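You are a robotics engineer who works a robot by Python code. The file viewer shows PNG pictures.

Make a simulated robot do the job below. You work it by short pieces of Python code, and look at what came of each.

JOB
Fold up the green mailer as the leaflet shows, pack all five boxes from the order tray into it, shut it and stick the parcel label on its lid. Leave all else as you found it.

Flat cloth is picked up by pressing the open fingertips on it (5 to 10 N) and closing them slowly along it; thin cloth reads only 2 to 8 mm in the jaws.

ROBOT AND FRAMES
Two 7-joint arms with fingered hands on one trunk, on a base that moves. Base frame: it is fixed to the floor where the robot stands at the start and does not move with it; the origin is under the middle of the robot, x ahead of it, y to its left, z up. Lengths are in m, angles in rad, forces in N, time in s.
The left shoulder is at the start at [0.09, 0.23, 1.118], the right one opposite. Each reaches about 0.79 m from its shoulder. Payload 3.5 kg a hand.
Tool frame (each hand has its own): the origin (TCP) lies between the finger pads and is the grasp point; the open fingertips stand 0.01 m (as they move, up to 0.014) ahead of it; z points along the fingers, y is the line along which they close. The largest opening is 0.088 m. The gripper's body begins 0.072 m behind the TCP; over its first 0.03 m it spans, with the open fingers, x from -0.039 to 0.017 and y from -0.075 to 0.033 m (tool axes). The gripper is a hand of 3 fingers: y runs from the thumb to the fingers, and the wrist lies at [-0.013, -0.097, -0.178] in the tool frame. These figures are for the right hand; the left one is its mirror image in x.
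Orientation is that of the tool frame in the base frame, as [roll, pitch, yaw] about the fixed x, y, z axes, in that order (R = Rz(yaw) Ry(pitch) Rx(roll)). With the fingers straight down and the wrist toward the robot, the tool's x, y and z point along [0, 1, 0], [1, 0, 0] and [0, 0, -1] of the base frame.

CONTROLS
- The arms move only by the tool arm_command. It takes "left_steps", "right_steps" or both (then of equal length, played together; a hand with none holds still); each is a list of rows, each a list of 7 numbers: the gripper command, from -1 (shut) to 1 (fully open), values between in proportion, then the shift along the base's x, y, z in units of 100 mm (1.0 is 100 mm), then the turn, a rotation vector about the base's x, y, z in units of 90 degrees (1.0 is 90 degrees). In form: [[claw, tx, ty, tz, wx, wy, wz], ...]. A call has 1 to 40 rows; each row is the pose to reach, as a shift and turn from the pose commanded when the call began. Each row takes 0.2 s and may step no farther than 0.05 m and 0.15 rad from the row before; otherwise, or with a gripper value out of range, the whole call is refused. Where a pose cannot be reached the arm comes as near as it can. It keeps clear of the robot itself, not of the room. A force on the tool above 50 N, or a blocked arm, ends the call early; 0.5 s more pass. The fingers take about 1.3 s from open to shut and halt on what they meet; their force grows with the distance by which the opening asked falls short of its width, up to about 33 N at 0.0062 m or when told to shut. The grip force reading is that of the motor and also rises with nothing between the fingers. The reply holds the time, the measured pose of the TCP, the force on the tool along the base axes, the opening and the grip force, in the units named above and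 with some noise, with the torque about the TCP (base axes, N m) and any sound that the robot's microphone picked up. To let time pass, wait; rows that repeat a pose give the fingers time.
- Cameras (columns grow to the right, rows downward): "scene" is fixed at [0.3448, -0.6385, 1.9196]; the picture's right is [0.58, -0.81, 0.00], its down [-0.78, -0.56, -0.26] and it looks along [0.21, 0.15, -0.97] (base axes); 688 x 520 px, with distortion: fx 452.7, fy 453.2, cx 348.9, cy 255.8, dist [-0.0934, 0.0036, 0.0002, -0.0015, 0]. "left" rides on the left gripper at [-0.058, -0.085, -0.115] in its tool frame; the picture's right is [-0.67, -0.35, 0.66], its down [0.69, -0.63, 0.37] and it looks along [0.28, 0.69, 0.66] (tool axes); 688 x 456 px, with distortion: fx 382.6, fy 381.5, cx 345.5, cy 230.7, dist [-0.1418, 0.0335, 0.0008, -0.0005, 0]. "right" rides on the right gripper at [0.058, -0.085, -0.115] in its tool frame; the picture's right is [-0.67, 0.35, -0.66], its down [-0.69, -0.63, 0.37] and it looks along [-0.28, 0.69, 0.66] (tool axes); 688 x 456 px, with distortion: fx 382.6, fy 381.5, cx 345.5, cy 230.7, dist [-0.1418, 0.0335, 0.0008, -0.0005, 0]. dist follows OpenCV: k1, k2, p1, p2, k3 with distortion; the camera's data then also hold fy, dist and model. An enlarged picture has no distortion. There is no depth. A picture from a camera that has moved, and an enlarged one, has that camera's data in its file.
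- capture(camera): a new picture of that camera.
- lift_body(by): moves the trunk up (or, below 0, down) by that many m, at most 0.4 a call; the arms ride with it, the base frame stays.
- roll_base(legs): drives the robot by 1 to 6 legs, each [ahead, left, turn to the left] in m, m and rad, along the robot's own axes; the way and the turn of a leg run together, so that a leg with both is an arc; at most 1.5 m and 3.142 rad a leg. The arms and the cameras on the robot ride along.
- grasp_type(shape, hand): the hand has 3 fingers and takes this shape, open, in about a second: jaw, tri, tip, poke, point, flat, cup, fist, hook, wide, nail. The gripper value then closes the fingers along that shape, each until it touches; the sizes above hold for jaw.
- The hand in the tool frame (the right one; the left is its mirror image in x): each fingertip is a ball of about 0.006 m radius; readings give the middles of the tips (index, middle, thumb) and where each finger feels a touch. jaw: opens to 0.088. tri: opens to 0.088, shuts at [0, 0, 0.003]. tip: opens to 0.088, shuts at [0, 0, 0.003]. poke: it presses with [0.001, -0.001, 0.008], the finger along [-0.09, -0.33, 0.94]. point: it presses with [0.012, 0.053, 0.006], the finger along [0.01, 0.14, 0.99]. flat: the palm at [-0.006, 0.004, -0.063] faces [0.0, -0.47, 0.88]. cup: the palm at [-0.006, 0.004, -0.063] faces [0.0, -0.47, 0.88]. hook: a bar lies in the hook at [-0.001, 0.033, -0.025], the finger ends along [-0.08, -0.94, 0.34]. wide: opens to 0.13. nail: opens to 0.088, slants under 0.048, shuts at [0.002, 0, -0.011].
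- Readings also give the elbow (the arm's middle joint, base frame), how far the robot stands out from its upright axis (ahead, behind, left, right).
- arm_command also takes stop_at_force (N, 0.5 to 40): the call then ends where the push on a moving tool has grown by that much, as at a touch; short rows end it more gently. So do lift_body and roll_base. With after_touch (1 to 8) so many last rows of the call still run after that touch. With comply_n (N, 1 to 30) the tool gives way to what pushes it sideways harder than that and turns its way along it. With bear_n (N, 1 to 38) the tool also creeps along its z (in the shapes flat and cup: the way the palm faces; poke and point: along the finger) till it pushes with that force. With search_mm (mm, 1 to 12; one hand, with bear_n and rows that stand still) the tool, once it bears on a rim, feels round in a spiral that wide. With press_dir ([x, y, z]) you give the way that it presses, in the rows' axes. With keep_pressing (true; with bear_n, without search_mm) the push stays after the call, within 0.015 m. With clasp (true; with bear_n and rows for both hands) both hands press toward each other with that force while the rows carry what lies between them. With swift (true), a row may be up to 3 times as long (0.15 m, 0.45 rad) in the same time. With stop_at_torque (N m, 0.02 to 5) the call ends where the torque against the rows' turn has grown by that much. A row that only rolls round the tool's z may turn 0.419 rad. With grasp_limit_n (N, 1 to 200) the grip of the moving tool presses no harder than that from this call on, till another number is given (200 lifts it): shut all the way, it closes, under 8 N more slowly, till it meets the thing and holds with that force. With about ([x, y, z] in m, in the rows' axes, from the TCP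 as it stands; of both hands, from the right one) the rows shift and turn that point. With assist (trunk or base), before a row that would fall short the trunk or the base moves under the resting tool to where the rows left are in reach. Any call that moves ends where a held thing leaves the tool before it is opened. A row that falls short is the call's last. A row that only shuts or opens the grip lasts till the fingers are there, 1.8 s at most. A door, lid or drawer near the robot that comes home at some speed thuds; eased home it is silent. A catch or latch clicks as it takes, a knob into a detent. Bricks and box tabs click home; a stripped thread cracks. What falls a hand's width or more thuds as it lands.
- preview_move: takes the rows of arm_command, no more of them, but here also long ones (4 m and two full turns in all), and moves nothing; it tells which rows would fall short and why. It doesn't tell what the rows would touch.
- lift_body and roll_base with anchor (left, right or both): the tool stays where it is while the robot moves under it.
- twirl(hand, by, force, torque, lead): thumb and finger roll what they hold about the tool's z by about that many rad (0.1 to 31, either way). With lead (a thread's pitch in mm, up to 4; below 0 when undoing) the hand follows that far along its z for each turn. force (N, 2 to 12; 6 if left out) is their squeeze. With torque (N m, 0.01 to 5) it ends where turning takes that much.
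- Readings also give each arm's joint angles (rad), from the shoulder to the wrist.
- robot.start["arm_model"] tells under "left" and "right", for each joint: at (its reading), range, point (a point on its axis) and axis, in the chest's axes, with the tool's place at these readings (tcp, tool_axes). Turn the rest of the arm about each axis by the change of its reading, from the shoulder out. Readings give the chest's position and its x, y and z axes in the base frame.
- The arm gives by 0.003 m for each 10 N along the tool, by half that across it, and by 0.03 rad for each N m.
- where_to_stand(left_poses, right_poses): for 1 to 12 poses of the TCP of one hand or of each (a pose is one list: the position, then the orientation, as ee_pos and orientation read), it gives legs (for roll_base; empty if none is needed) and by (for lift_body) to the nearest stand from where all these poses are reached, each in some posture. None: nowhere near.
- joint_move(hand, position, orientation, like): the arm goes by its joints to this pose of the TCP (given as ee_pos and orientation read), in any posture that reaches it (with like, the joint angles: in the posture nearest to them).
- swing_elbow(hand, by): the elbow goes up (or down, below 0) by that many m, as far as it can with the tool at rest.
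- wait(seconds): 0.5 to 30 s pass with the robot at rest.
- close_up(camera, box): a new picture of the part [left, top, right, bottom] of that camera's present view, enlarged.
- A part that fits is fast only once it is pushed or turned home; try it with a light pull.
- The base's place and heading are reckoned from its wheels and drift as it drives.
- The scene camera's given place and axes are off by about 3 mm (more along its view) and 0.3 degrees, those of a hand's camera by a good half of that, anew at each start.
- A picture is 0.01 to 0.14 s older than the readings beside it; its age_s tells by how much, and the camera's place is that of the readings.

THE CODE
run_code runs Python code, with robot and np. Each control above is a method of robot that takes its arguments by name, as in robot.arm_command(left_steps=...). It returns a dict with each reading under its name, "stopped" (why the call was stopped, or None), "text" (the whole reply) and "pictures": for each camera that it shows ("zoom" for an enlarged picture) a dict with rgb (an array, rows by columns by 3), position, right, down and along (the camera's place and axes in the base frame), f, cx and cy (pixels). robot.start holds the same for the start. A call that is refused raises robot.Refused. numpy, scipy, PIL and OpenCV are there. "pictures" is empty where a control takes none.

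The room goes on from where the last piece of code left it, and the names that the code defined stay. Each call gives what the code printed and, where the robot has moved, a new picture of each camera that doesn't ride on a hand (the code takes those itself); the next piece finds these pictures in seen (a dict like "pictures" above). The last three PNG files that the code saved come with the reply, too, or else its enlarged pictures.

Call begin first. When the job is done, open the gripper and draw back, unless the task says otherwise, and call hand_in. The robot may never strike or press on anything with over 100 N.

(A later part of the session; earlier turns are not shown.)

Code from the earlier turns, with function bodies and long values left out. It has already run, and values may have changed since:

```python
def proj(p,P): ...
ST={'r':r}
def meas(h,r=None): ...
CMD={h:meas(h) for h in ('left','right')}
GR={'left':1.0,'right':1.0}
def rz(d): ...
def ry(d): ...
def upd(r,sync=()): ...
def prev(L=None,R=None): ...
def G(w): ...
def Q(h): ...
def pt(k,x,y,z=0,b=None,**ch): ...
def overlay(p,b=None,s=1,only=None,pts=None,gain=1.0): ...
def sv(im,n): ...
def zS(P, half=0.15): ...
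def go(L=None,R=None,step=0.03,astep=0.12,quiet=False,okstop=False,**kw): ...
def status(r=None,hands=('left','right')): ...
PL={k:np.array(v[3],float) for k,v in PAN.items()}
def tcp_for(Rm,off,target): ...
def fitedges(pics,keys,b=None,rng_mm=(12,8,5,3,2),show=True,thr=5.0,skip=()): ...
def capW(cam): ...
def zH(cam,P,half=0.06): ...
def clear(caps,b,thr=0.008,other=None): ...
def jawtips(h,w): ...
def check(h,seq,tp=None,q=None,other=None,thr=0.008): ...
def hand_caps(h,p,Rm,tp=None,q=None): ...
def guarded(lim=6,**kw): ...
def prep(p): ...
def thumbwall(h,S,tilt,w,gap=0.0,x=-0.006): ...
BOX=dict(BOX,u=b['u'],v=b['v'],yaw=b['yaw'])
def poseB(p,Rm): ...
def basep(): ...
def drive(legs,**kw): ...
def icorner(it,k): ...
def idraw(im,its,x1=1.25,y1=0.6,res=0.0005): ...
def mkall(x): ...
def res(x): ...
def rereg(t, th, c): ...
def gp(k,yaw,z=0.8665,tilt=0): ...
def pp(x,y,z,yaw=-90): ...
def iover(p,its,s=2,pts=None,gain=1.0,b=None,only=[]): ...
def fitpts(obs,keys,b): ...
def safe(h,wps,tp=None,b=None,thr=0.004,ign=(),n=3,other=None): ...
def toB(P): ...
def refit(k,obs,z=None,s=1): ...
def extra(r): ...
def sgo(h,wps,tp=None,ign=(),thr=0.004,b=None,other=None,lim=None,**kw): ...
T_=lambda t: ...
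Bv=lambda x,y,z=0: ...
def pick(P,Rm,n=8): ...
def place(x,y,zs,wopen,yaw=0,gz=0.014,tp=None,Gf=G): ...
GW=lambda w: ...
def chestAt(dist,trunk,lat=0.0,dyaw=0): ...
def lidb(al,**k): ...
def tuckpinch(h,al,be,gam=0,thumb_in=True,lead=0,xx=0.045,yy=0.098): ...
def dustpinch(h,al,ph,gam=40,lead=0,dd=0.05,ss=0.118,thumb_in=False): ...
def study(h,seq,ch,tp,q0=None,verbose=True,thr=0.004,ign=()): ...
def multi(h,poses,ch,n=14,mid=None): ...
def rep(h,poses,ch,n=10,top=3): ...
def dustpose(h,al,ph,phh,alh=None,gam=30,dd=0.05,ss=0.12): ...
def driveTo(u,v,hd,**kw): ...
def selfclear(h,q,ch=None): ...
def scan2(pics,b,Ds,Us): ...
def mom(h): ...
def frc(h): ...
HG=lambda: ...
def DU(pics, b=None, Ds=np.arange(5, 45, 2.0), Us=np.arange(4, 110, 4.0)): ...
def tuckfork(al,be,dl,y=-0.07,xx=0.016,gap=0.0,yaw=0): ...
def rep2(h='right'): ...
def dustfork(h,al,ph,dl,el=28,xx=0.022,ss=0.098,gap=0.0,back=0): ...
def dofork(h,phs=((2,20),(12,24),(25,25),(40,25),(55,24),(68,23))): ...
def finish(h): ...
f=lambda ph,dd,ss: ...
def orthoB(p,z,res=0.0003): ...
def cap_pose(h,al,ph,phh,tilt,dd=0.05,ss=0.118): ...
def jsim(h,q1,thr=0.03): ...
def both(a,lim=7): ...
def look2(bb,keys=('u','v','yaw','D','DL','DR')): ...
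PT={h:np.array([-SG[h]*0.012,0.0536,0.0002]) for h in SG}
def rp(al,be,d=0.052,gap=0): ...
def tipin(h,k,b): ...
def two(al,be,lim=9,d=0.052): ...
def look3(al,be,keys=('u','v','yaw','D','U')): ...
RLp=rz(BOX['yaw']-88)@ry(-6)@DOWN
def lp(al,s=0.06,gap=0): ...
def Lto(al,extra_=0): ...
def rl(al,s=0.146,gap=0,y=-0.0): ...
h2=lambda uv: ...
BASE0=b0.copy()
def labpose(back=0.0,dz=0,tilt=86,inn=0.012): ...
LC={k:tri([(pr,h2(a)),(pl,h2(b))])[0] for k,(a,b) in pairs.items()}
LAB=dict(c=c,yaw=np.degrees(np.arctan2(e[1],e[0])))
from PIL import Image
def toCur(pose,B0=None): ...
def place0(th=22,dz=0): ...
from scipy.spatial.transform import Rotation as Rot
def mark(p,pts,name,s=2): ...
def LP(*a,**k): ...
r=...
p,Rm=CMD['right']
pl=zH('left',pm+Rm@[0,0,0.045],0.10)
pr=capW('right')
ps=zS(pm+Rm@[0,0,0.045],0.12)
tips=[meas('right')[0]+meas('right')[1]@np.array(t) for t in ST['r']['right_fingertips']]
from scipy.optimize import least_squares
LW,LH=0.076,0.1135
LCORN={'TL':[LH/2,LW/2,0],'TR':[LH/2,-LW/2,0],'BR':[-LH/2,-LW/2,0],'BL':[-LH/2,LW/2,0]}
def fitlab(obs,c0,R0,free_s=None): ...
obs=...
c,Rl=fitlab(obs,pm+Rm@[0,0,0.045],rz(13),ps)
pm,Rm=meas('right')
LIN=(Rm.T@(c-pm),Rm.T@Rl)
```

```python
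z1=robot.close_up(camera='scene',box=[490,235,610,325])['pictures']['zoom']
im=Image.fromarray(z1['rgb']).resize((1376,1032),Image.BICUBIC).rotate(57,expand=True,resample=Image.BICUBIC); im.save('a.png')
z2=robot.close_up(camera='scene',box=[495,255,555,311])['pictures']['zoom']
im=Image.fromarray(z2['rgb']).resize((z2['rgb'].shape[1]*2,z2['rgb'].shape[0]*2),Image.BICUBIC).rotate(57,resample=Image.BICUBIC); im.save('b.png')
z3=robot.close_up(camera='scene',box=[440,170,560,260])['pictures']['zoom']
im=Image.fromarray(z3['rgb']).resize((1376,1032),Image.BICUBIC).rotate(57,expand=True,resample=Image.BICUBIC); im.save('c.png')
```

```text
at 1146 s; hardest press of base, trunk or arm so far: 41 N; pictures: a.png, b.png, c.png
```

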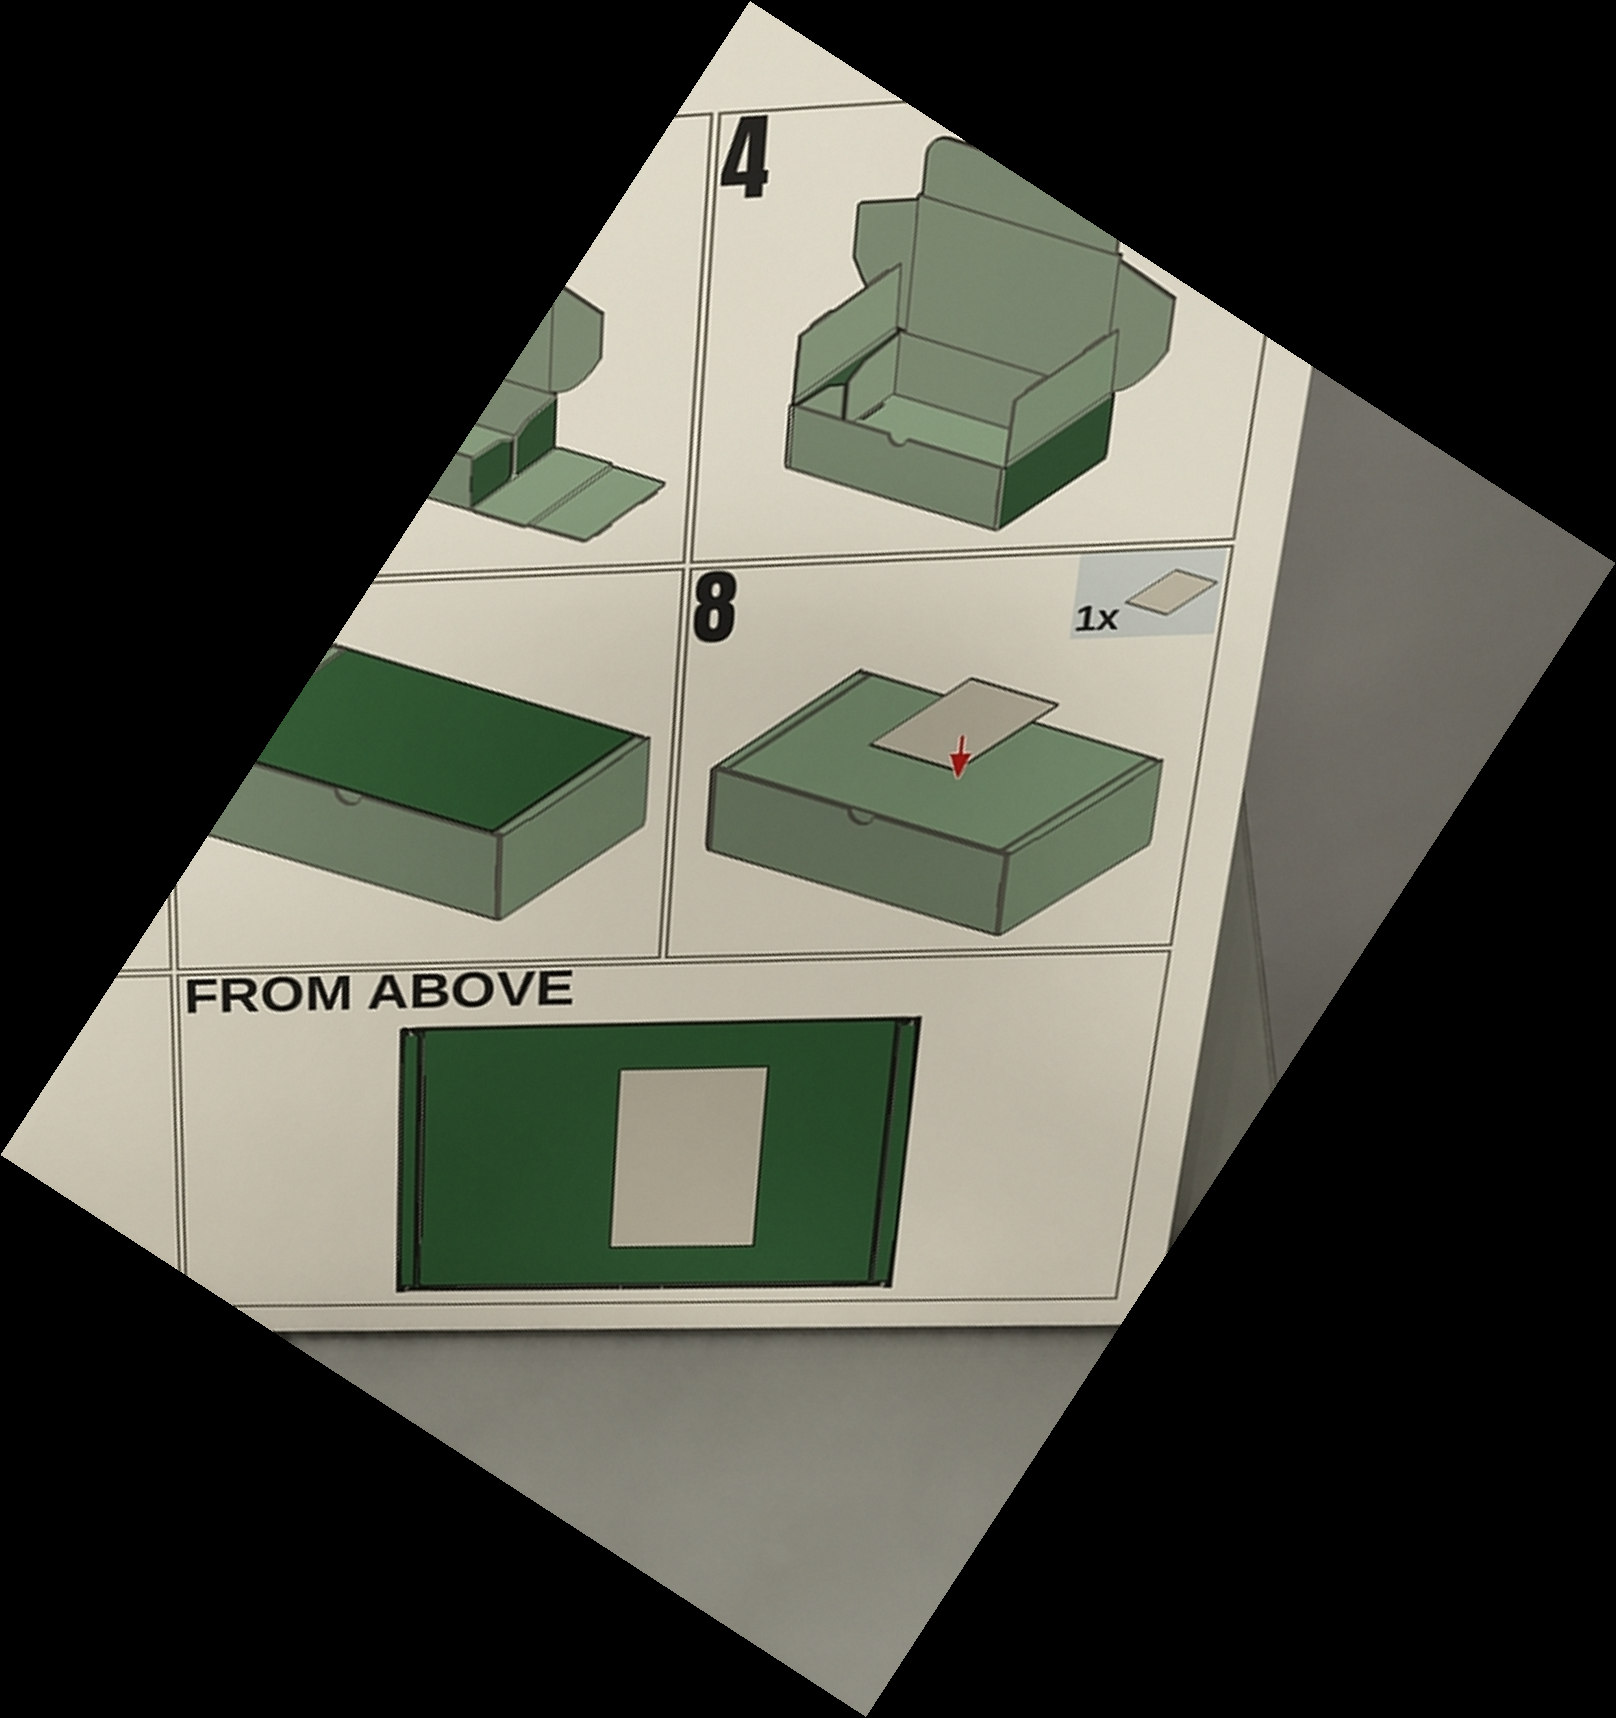

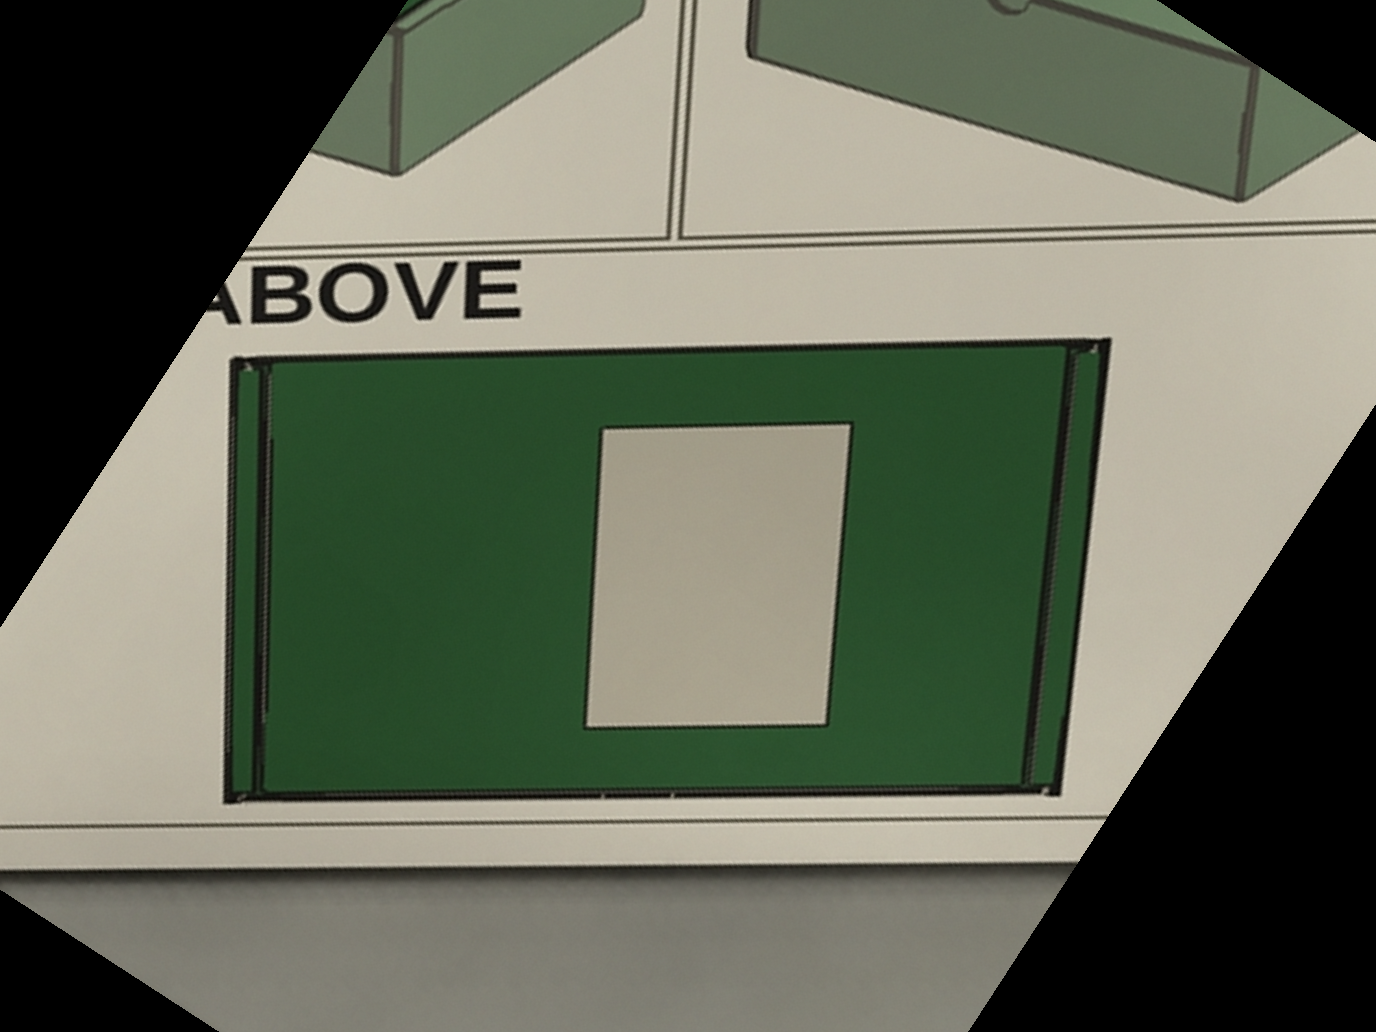

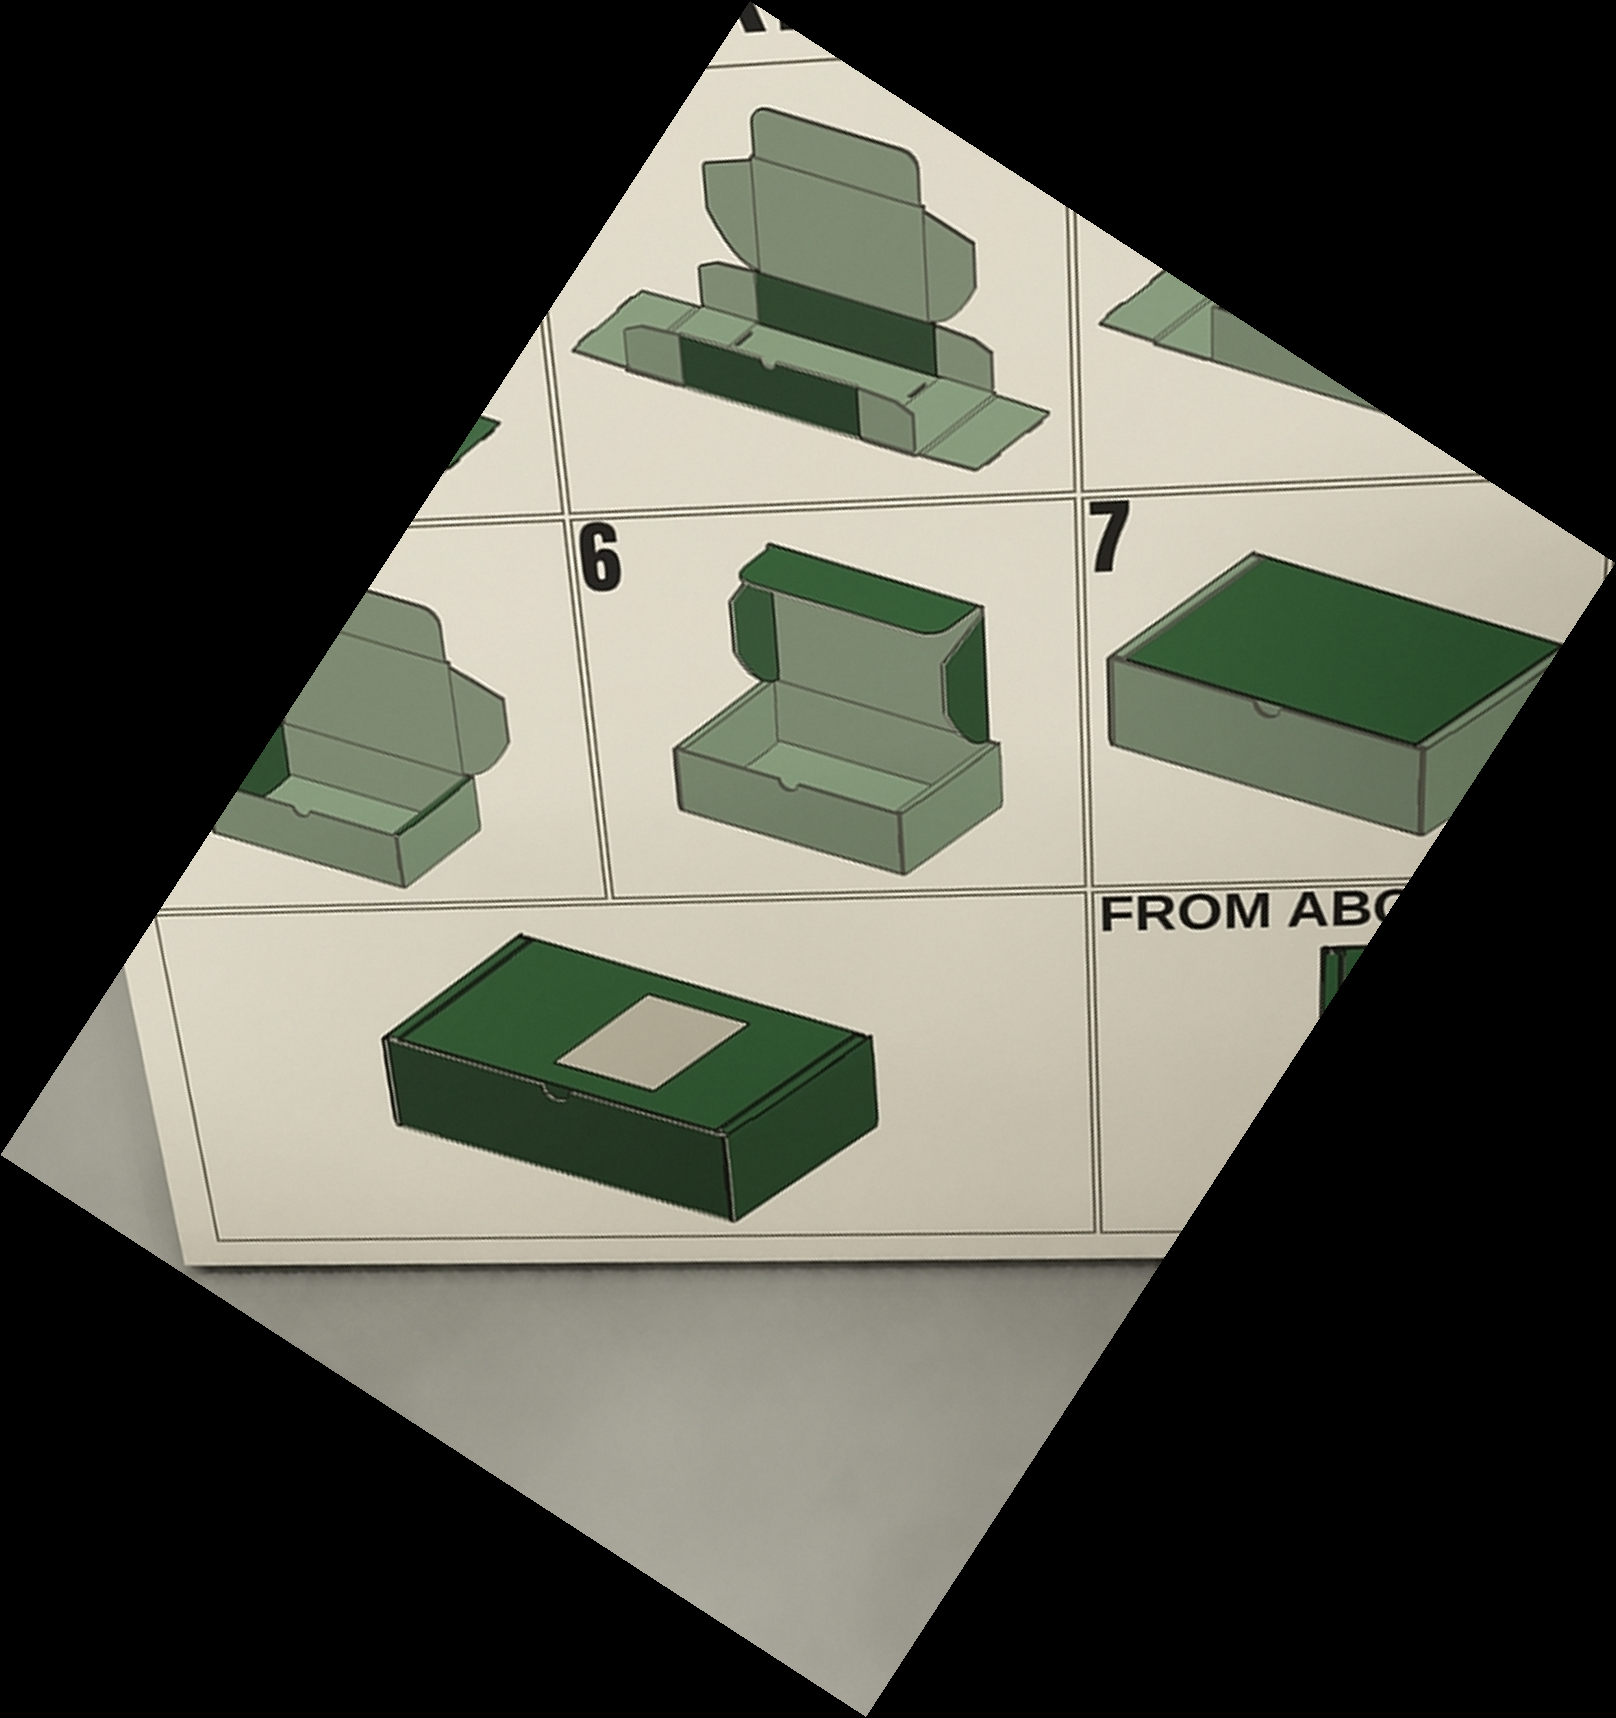

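```python
S0=0.083
def place(th=20,dz=0.0,b=None,dx=0,dy=0,dyaw=0):
    b=b or BOX
    far=pt('D',S0-LH/2,0,-0.003,b=b)+rz(b['yaw'])@np.array([dx,-0.0195+dy,dz])
    Rl=rz(b['yaw']+dyaw)@ry(th); c=far-Rl[:,0]*LH/2
    Rm=Rl@LIN[1].T; return (c-Rm@LIN[0],Rm)
print(toB(pt('D',0,0,-0.003)),toB(pt('D',0.166,0,-0.003)), PL['D'])
tp=np.array(ST['r']['right_fingertips'])
for th in (14,18,22,26,30):
    check('right',[(th,place(th),BOX)],q=np.array([0.5,0.4,-1.1,1.8,1.5,1.5,-2.0]),thr=0.02) if False else None
    p,Rm=place(th); print(th,toB(p).round(3),Rm[:,2].round(2),clear(hand_caps('right',p,Rm,tp),BOX,0.02),clear(hand_caps('right',p,Rm,jawtips('right',0.014)),BOX,0.02))
T0=toCur(place(22,0.10)); print(T0[0])
p,Rm=CMD['right']
wps=[(p+[-0.01,0.01,0.06],Rm,-1),(*T0,-1)]
oth=hand_caps('left',*meas('left'),None,Q('left'))
print(safe('right',wps,thr=0.02,other=oth)); r=prev(R=wps)
```

```text
[ 0.0876 -0.      0.0808] [-0.0783  0.      0.075 ] [[ 0.     -0.119 ]
 [ 0.1637 -0.119 ]
 [ 0.1637  0.119 ]
 [ 0.      0.119 ]]
14 [-0.038 -0.021  0.106] [ 0.91 -0.4  -0.1 ] {'tbase-F': -5, 'tp-F': -2, 'tbase-D': 9, 'tp-D': 6, 'td-D': 14, 'tbase-U': 9, 'tp-U': 6, 'wrist-table': 13, 'cam-table': 11, 'brk-table': 18} {'tbase-F': -6, 'tp-F': -4, 'tbase-D': 8, 'tp-D': 1, 'td-D': 4, 'tbase-U': 8, 'tp-U': 2, 'td-U': 17, 'wrist-table': 13, 'cam-table': 11, 'brk-table': 18}
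18 [-0.036 -0.021  0.113] [ 0.9  -0.4  -0.17] {'tbase-F': 5, 'tp-F': 8, 'tbase-D': 16, 'tp-D': 15, 'tbase-U': 16, 'tp-U': 15} {'tbase-F': 3, 'tp-F': 6, 'tbase-D': 14, 'tp-D': 10, 'td-D': 12, 'tbase-U': 15, 'tp-U': 12}
22 [-0.033 -0.021  0.119] [ 0.89 -0.39 -0.24] {'tbase-F': 15, 'tp-F': 19} {'tbase-F': 13, 'tp-F': 17, 'tp-D': 18}
26 [-0.03  -0.021  0.126] [ 0.87 -0.38 -0.31] {} {}
30 [-0.027 -0.021  0.132] [ 0.85 -0.37 -0.37] {} {}
[ 0.5979 -0.4489  1.0724]
True
every row is in reach
right fingertips at the last pose, as now bent (base frame): [[0.438, -0.609, 1.076], [0.429, -0.62, 1.078], [0.434, -0.61, 1.069]]
at 1146 s; hardest press of base, trunk or arm so far: 41 N; pictures: scene
```

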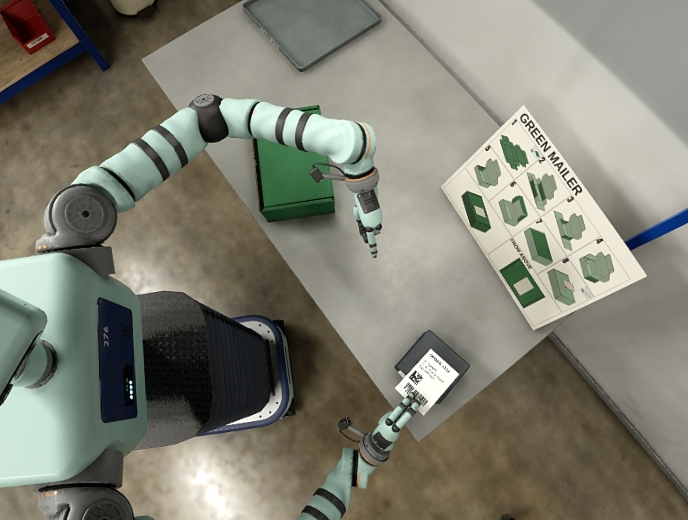

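```python
r=go(R=wps,step=0.02,astep=0.08)
b=basep()
def simdrive(pts,thr=0.03):
    b=basep()
    for h in ('left','right'):
        caps=hand_caps(h,*meas(h),None,Q(h)); worst={}
        prevp=b
        for tgt in pts:
            for t in np.linspace(0,1,12):
                bb=np.array(prevp)+(np.array(tgt)-np.array(prevp))*t; Rr=rz(bb[2]-b[2])
                f=lambda P:np.array([bb[0],bb[1],0])+Rr@(P-np.array([b[0],b[1],0]))
                c=clear([(n,f(a),f(c_),r_) for n,a,c_,r_ in caps],BOX,thr)
                for k,v in c.items(): worst[k]=min(worst.get(k,999),v)
            prevp=tgt
        print(h,worst)
simdrive([[b[0]-0.005,BASE0[1],b[2]],BASE0],0.06)
```

```text
R p=[ 0.5985 -0.4494  1.0723] d=[ 0.6 -0.5 -0.1] z=[ 0.9  -0.37 -0.24] y=[ 0.18 -0.19  0.96] F=[-0.3  1.3  0.2] w=0.0049 gf=12.1 q=[ 0.4  0.2 -0.9  1.9  1.4  1.3 -2. ] touch: [[0.0048, 0.0002, 0.0006], [-0.0097, 0.0035, 0.0014], [0.0016, 0.0005, 0.0008]]
left {}
right {}
at 1149 s; hardest press of base, trunk or arm so far: 41 N; pictures: scene
```

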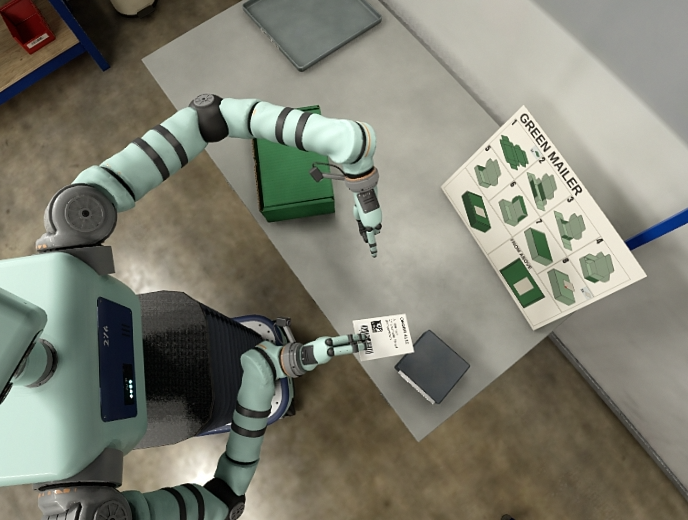

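```python
b=basep()
r=driveTo(b[0],BASE0[1],b[2])
if not r['stopped']: r=driveTo(0.24,BASE0[1],b[2])
status()
pl=capW('left'); pr=capW('right'); ps=zS(pt('B',0,0,0.078),0.2)
sv(overlay(pl,BOX,2),'a.png'); sv(overlay(pr,BOX,2),'b.png'); sv(overlay(ps,BOX,2),'c.png')
```

```text
stopped None base [  0.1725   0.2555 -24.7562]
stopped None base [  0.2381   0.2462 -25.5583]
L p=[0.8116 0.201  1.0296] d=[0. 0. 0.] z=[-0.02 -0.11 -0.99] y=[-0.17 -0.98  0.11] F=[ 0.5  0.5 -0.1] w=0.0 gf=0.1 q=[ 1.   1.  -0.7  1.4  2.2 -1.4 -0.4] 
R p=[0.6693 0.0207 1.0738] d=[0. 0. 0.] z=[ 0.9  -0.37 -0.24] y=[ 0.18 -0.19  0.97] F=[0.4 0.7 0. ] w=0.0048 gf=12.2 q=[ 0.4  0.2 -0.9  1.9  1.4  1.3 -2. ] touch: [[0.0042, 0.0015, 0.0015], [-0.0084, 0.001, 0.0025], [0.0013, 0.0004, 0.0012]]
at 1154 s; hardest press of base, trunk or arm so far: 41 N; pictures: scene, a.png, b.png, c.png
```

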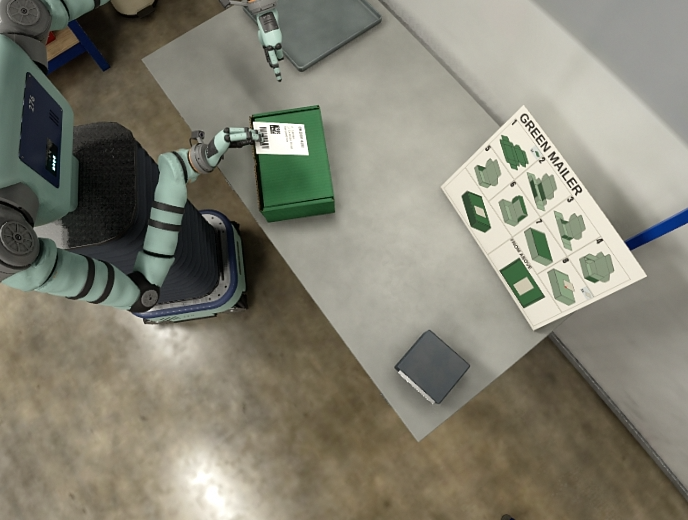

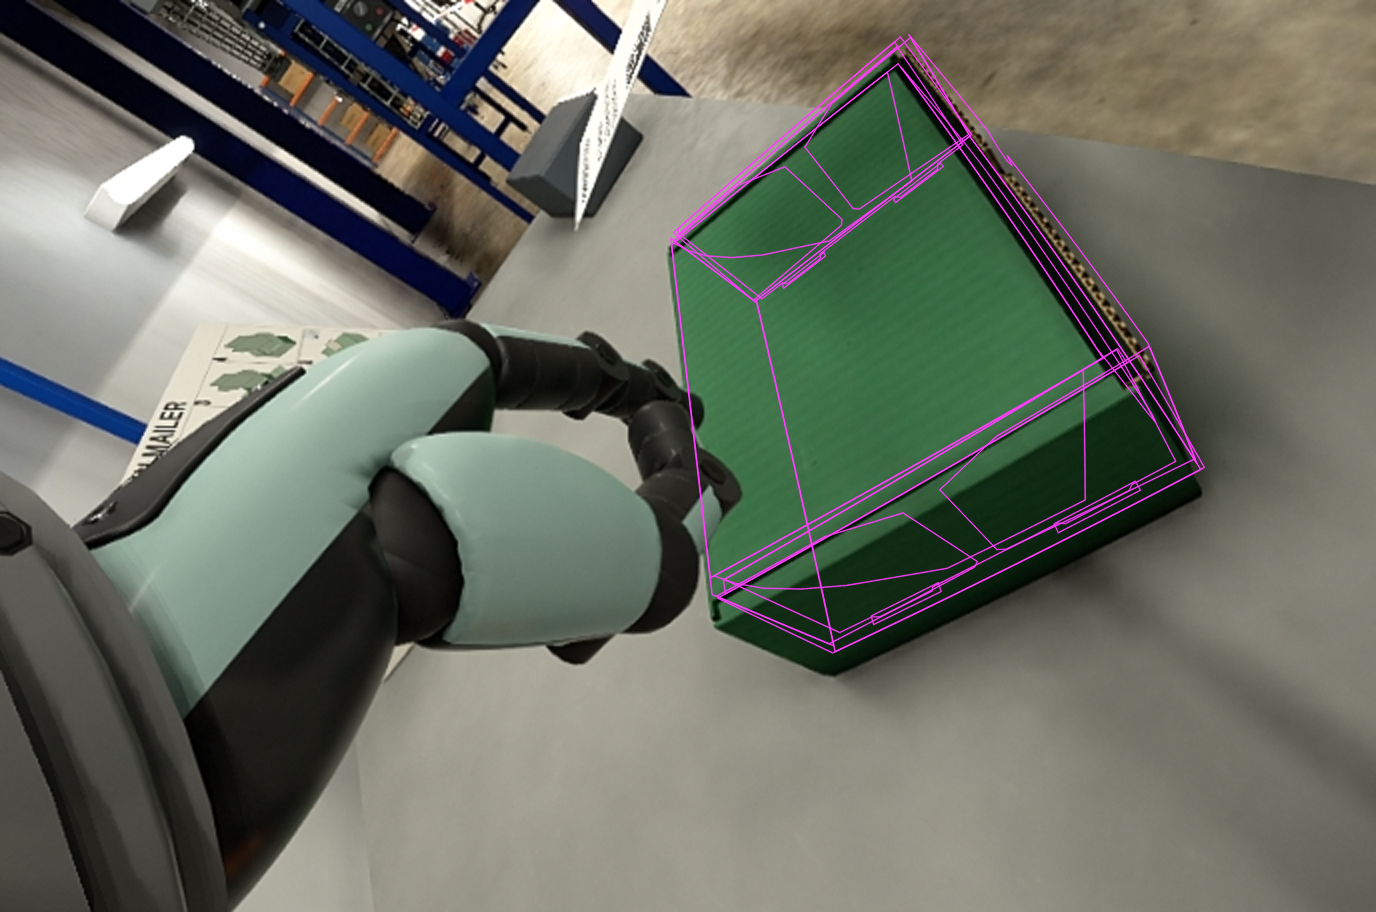

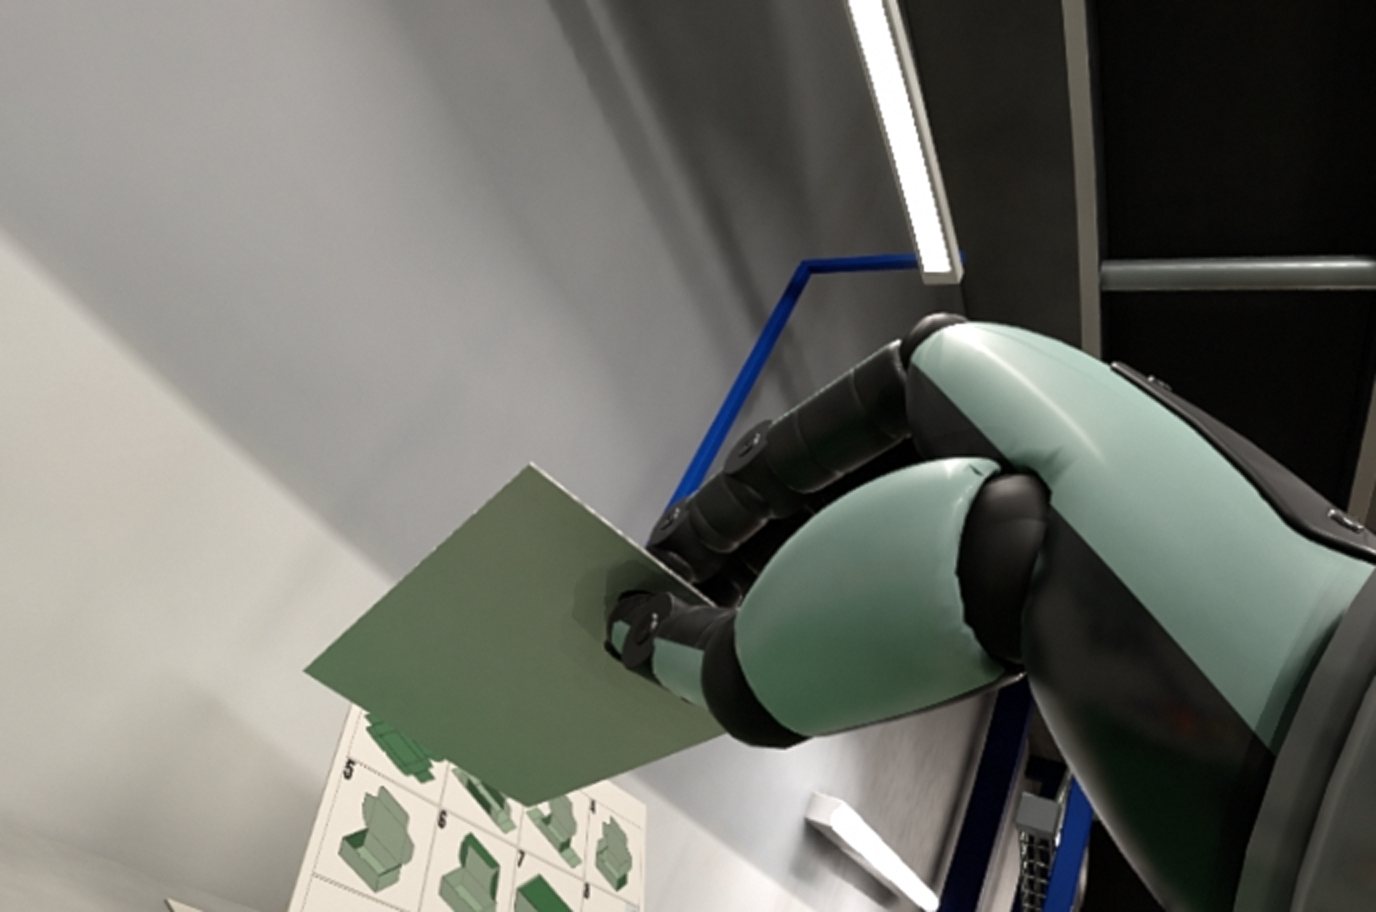

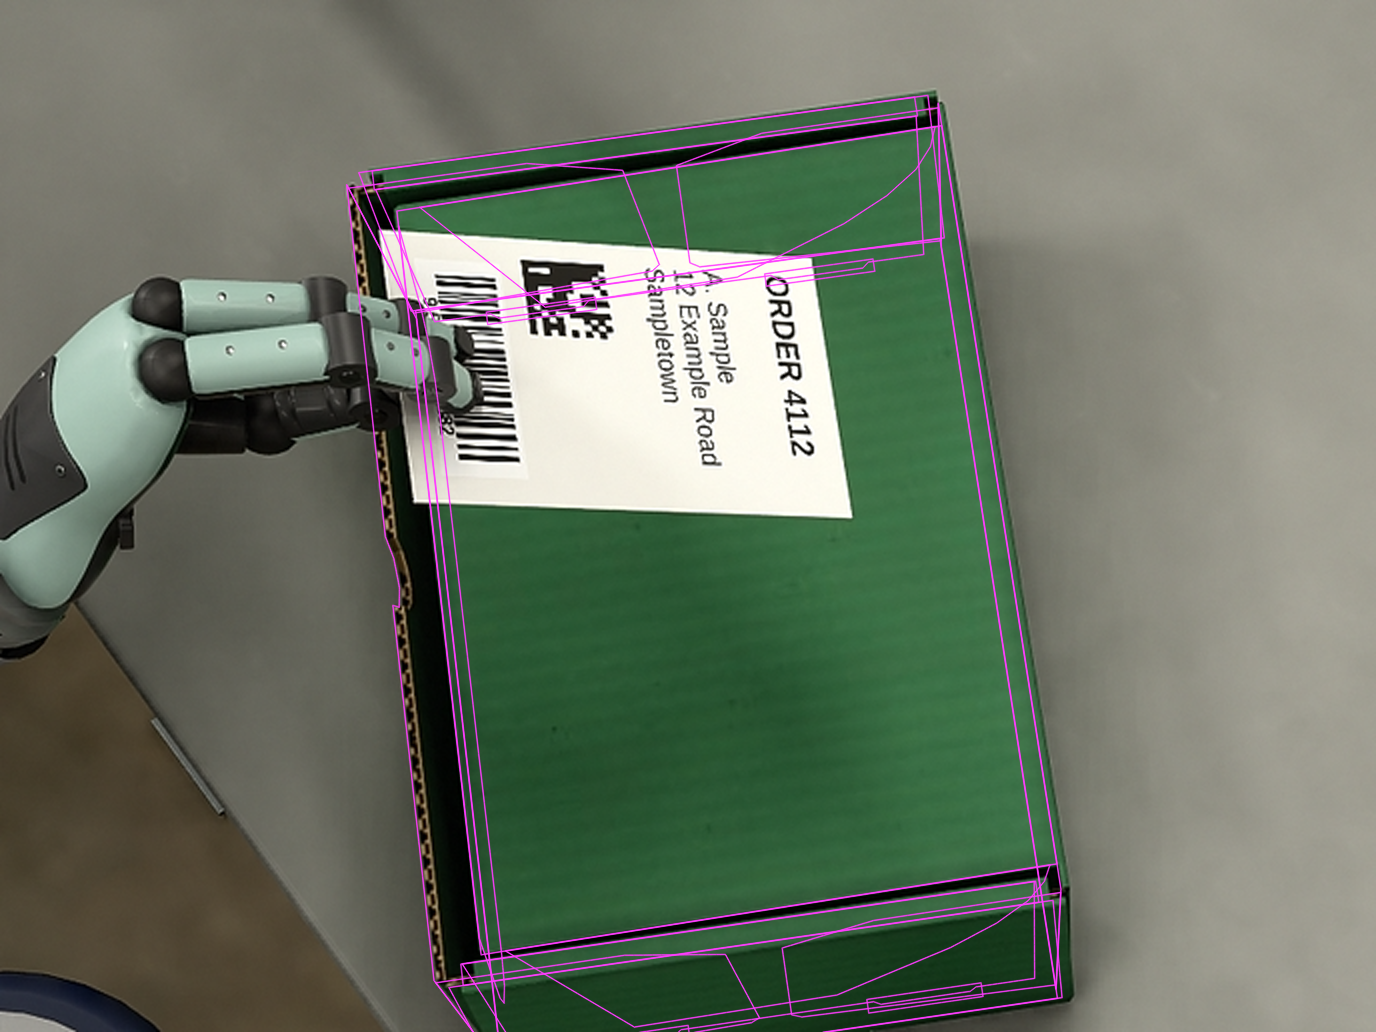

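```python
b0=dict(BOX); d=Bv(0.003,0.008); b0['u']+=d[0]; b0['v']+=d[1]
b1=fitedges([pl],['u','v','yaw'],b=b0,rng_mm=(6,4,3,2))
sv(overlay(pl,b1,2),'a.png')
print(np.round([b1['u']-BOX['u'],b1['v']-BOX['v'],b1['yaw']-BOX['yaw']],4))
pm,Rm=meas('right')
obs=[(pr,'BL',(531,463)),(pr,'TL',(303,671)),(pr,'TR',(528,806)),(ps,'TL',(811,256)),(ps,'TR',(852,518)),(ps,'BR',(414,502)),(ps,'BL',(380,230))]
c,Rl=fitlab(obs,pm+Rm@LIN[0],Rm@LIN[1],ps)
print((Rm.T@(c-pm)).round(4),(Rm.T@Rl).round(3))
```

```text
{'u': 0.7243, 'v': 0.0244, 'yaw': -25.7} n 318 med mm 0.46
[0.0068 0.0072 0.4108]
res mm [-0.4 -0.1  0.2 -0.1  0.2  0.2 -0.3  0.1  0.2 -0.1  0.4  0.2 -0.3 -0.2 -0.5 -0.2 -0.1] scene off [-0.0096 -0.0032 -0.0018]
[-0.0003 -0.0041  0.0482] [[-0.054  0.996  0.076]
 [-0.143 -0.083  0.986]
 [ 0.988  0.042  0.147]]
at 1154 s; hardest press of base, trunk or arm so far: 41 N; pictures: a.png
```

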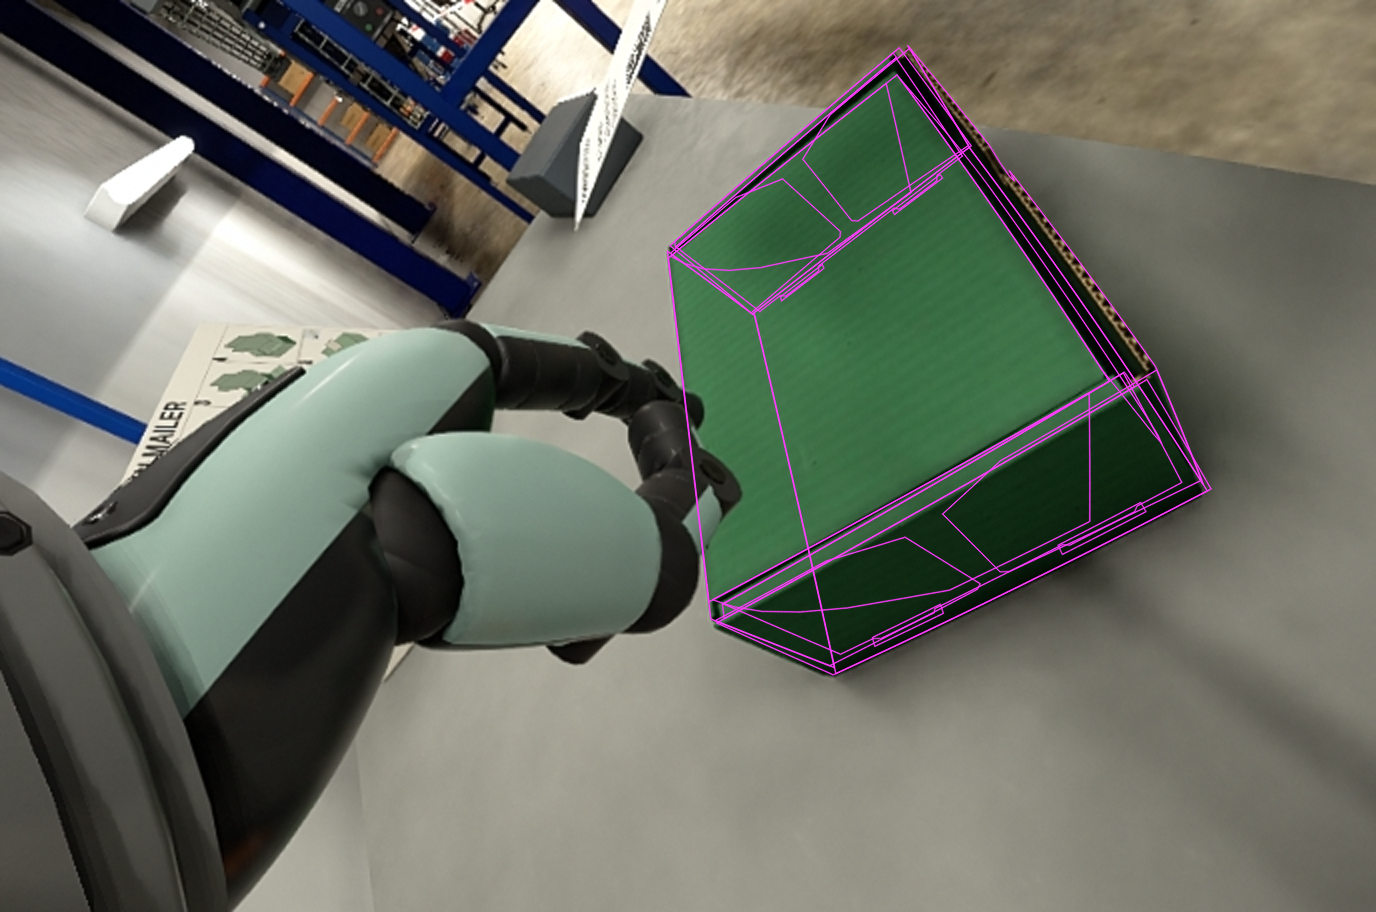

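```python
rereg([b1['u']-BOX['u'],b1['v']-BOX['v']],b1['yaw']-BOX['yaw'],[BOX['u'],BOX['v']]); print(BOX['u'],BOX['v'],BOX['yaw'])
LIN=(np.array([-0.0006,-0.0055,0.0465]),Rm.T@Rl)
oth=lambda h:hand_caps(h,*meas(h),None,Q(h))
sgo('right',[(*place(24,0.06),-1),(*place(24,0.02),-1)],thr=0.012,other=oth('left'),lim=4)
def lpin(s,y,gap=0,Rm=None):
    Rm=RLp if Rm is None else Rm
    return (tcp_for(Rm,PT['left'],pt('D',s,y,-0.003-0.006-gap)),Rm)
print(PT['left'],RLp.round(2), toB(pt('D',0.05,0.03,0)))
sp=S0-LH/2+0.010
rcaps=hand_caps('right',*place(24,0),None,Q('right'))
check('left',[(g,lpin(sp,-0.0195,g),BOX) for g in (0.08,0.04,0.004)],other=rcaps,thr=0.04)
```

```text
0.724297334310295 0.024410852796740663 -25.689227109174755
R p=[0.6846 0.0209 0.9919] d=[ 0.   1.1 -1.8] z=[ 0.88 -0.38 -0.27] y=[ 0.21 -0.19  0.96] F=[-0.7 -0.7  0.4] w=0.0052 gf=12.1 q=[ 0.4  0.2 -1.   1.7  1.2  1.3 -1.7] touch: [[0.0036, 0.0011, 0.0016], [-0.0091, 0.0019, 0.0015], [0.0007, 0.0014, 0.0012]]
[-0.012   0.0536  0.0002] [[ 0.92 -0.39 -0.04]
 [-0.39 -0.92 -0.1 ]
 [ 0.    0.1  -0.99]] [0.0377 0.03   0.076 ]
0.08 [0.791 0.03  1.013] q [ 1.3  0.4 -0.8  0.8  2.2 -1.5 -0.6]  {}
0.04 [0.793 0.03  0.973] q [ 1.3  0.4 -0.8  0.7  2.1 -1.5 -0.7]  {}
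0.004 [0.794 0.029 0.937] q [ 1.2  0.3 -0.8  0.6  2.1 -1.4 -0.9]  {'f0d-K': 31, 'f1p-K': 31, 'f1d-K': 32, 'f0d-D': 5, 'f1p-D': 27, 'f1d-D': 28, 'tp-D': 31, 'td-D': 25}
at 1158 s; hardest press of base, trunk or arm so far: 41 N; pictures: scene
```

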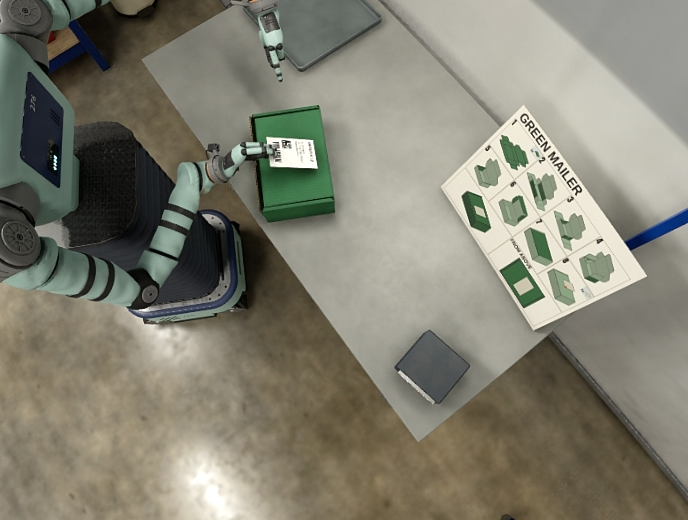

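```python
sgo('left',[(*lpin(sp,0.04,0.09),GR['left']),(*lpin(sp,0.02,0.07),GR['left'])],thr=0.015,other=oth('right'),lim=5)
pm,Rm=meas('right'); c=pm+Rm@LIN[0]; Rl=Rm@LIN[1]; cs=[c+Rl@LCORN[k] for k in LCORN]
pl=capW('left'); pr=capW('right'); ps=zS(pt('B',0,-0.01,0.085),0.16)
sv(overlay(pl,BOX,2,only=('D','F','TL','TR'),pts=np.array(cs)),'a.png'); sv(overlay(pr,BOX,2,only=('D','F','TL','TR'),pts=np.array(cs)),'b.png'); sv(overlay(ps,BOX,2,only=('D','F','TL','TR'),pts=np.array(cs)),'c.png')
print([toB(x).round(4) for x in cs])
```

```text
L p=[0.811  0.0659 1.0007] d=[ 2.2  0.2 -2.4] z=[-0.05 -0.1  -0.99] y=[-0.39 -0.92  0.11] F=[ 0.3 -0.2 -0.3] w=0.0 gf=0.1 q=[ 1.2  0.5 -0.8  0.9  2.2 -1.6 -0.7] 
[array([0.0606, 0.019 , 0.0977]), array([ 0.0607, -0.057 ,  0.0978]), array([-0.0428, -0.0571,  0.1444]), array([-0.0429,  0.0189,  0.1443])]
at 1164 s; hardest press of base, trunk or arm so far: 41 N; pictures: scene, a.png, b.png, c.png
```

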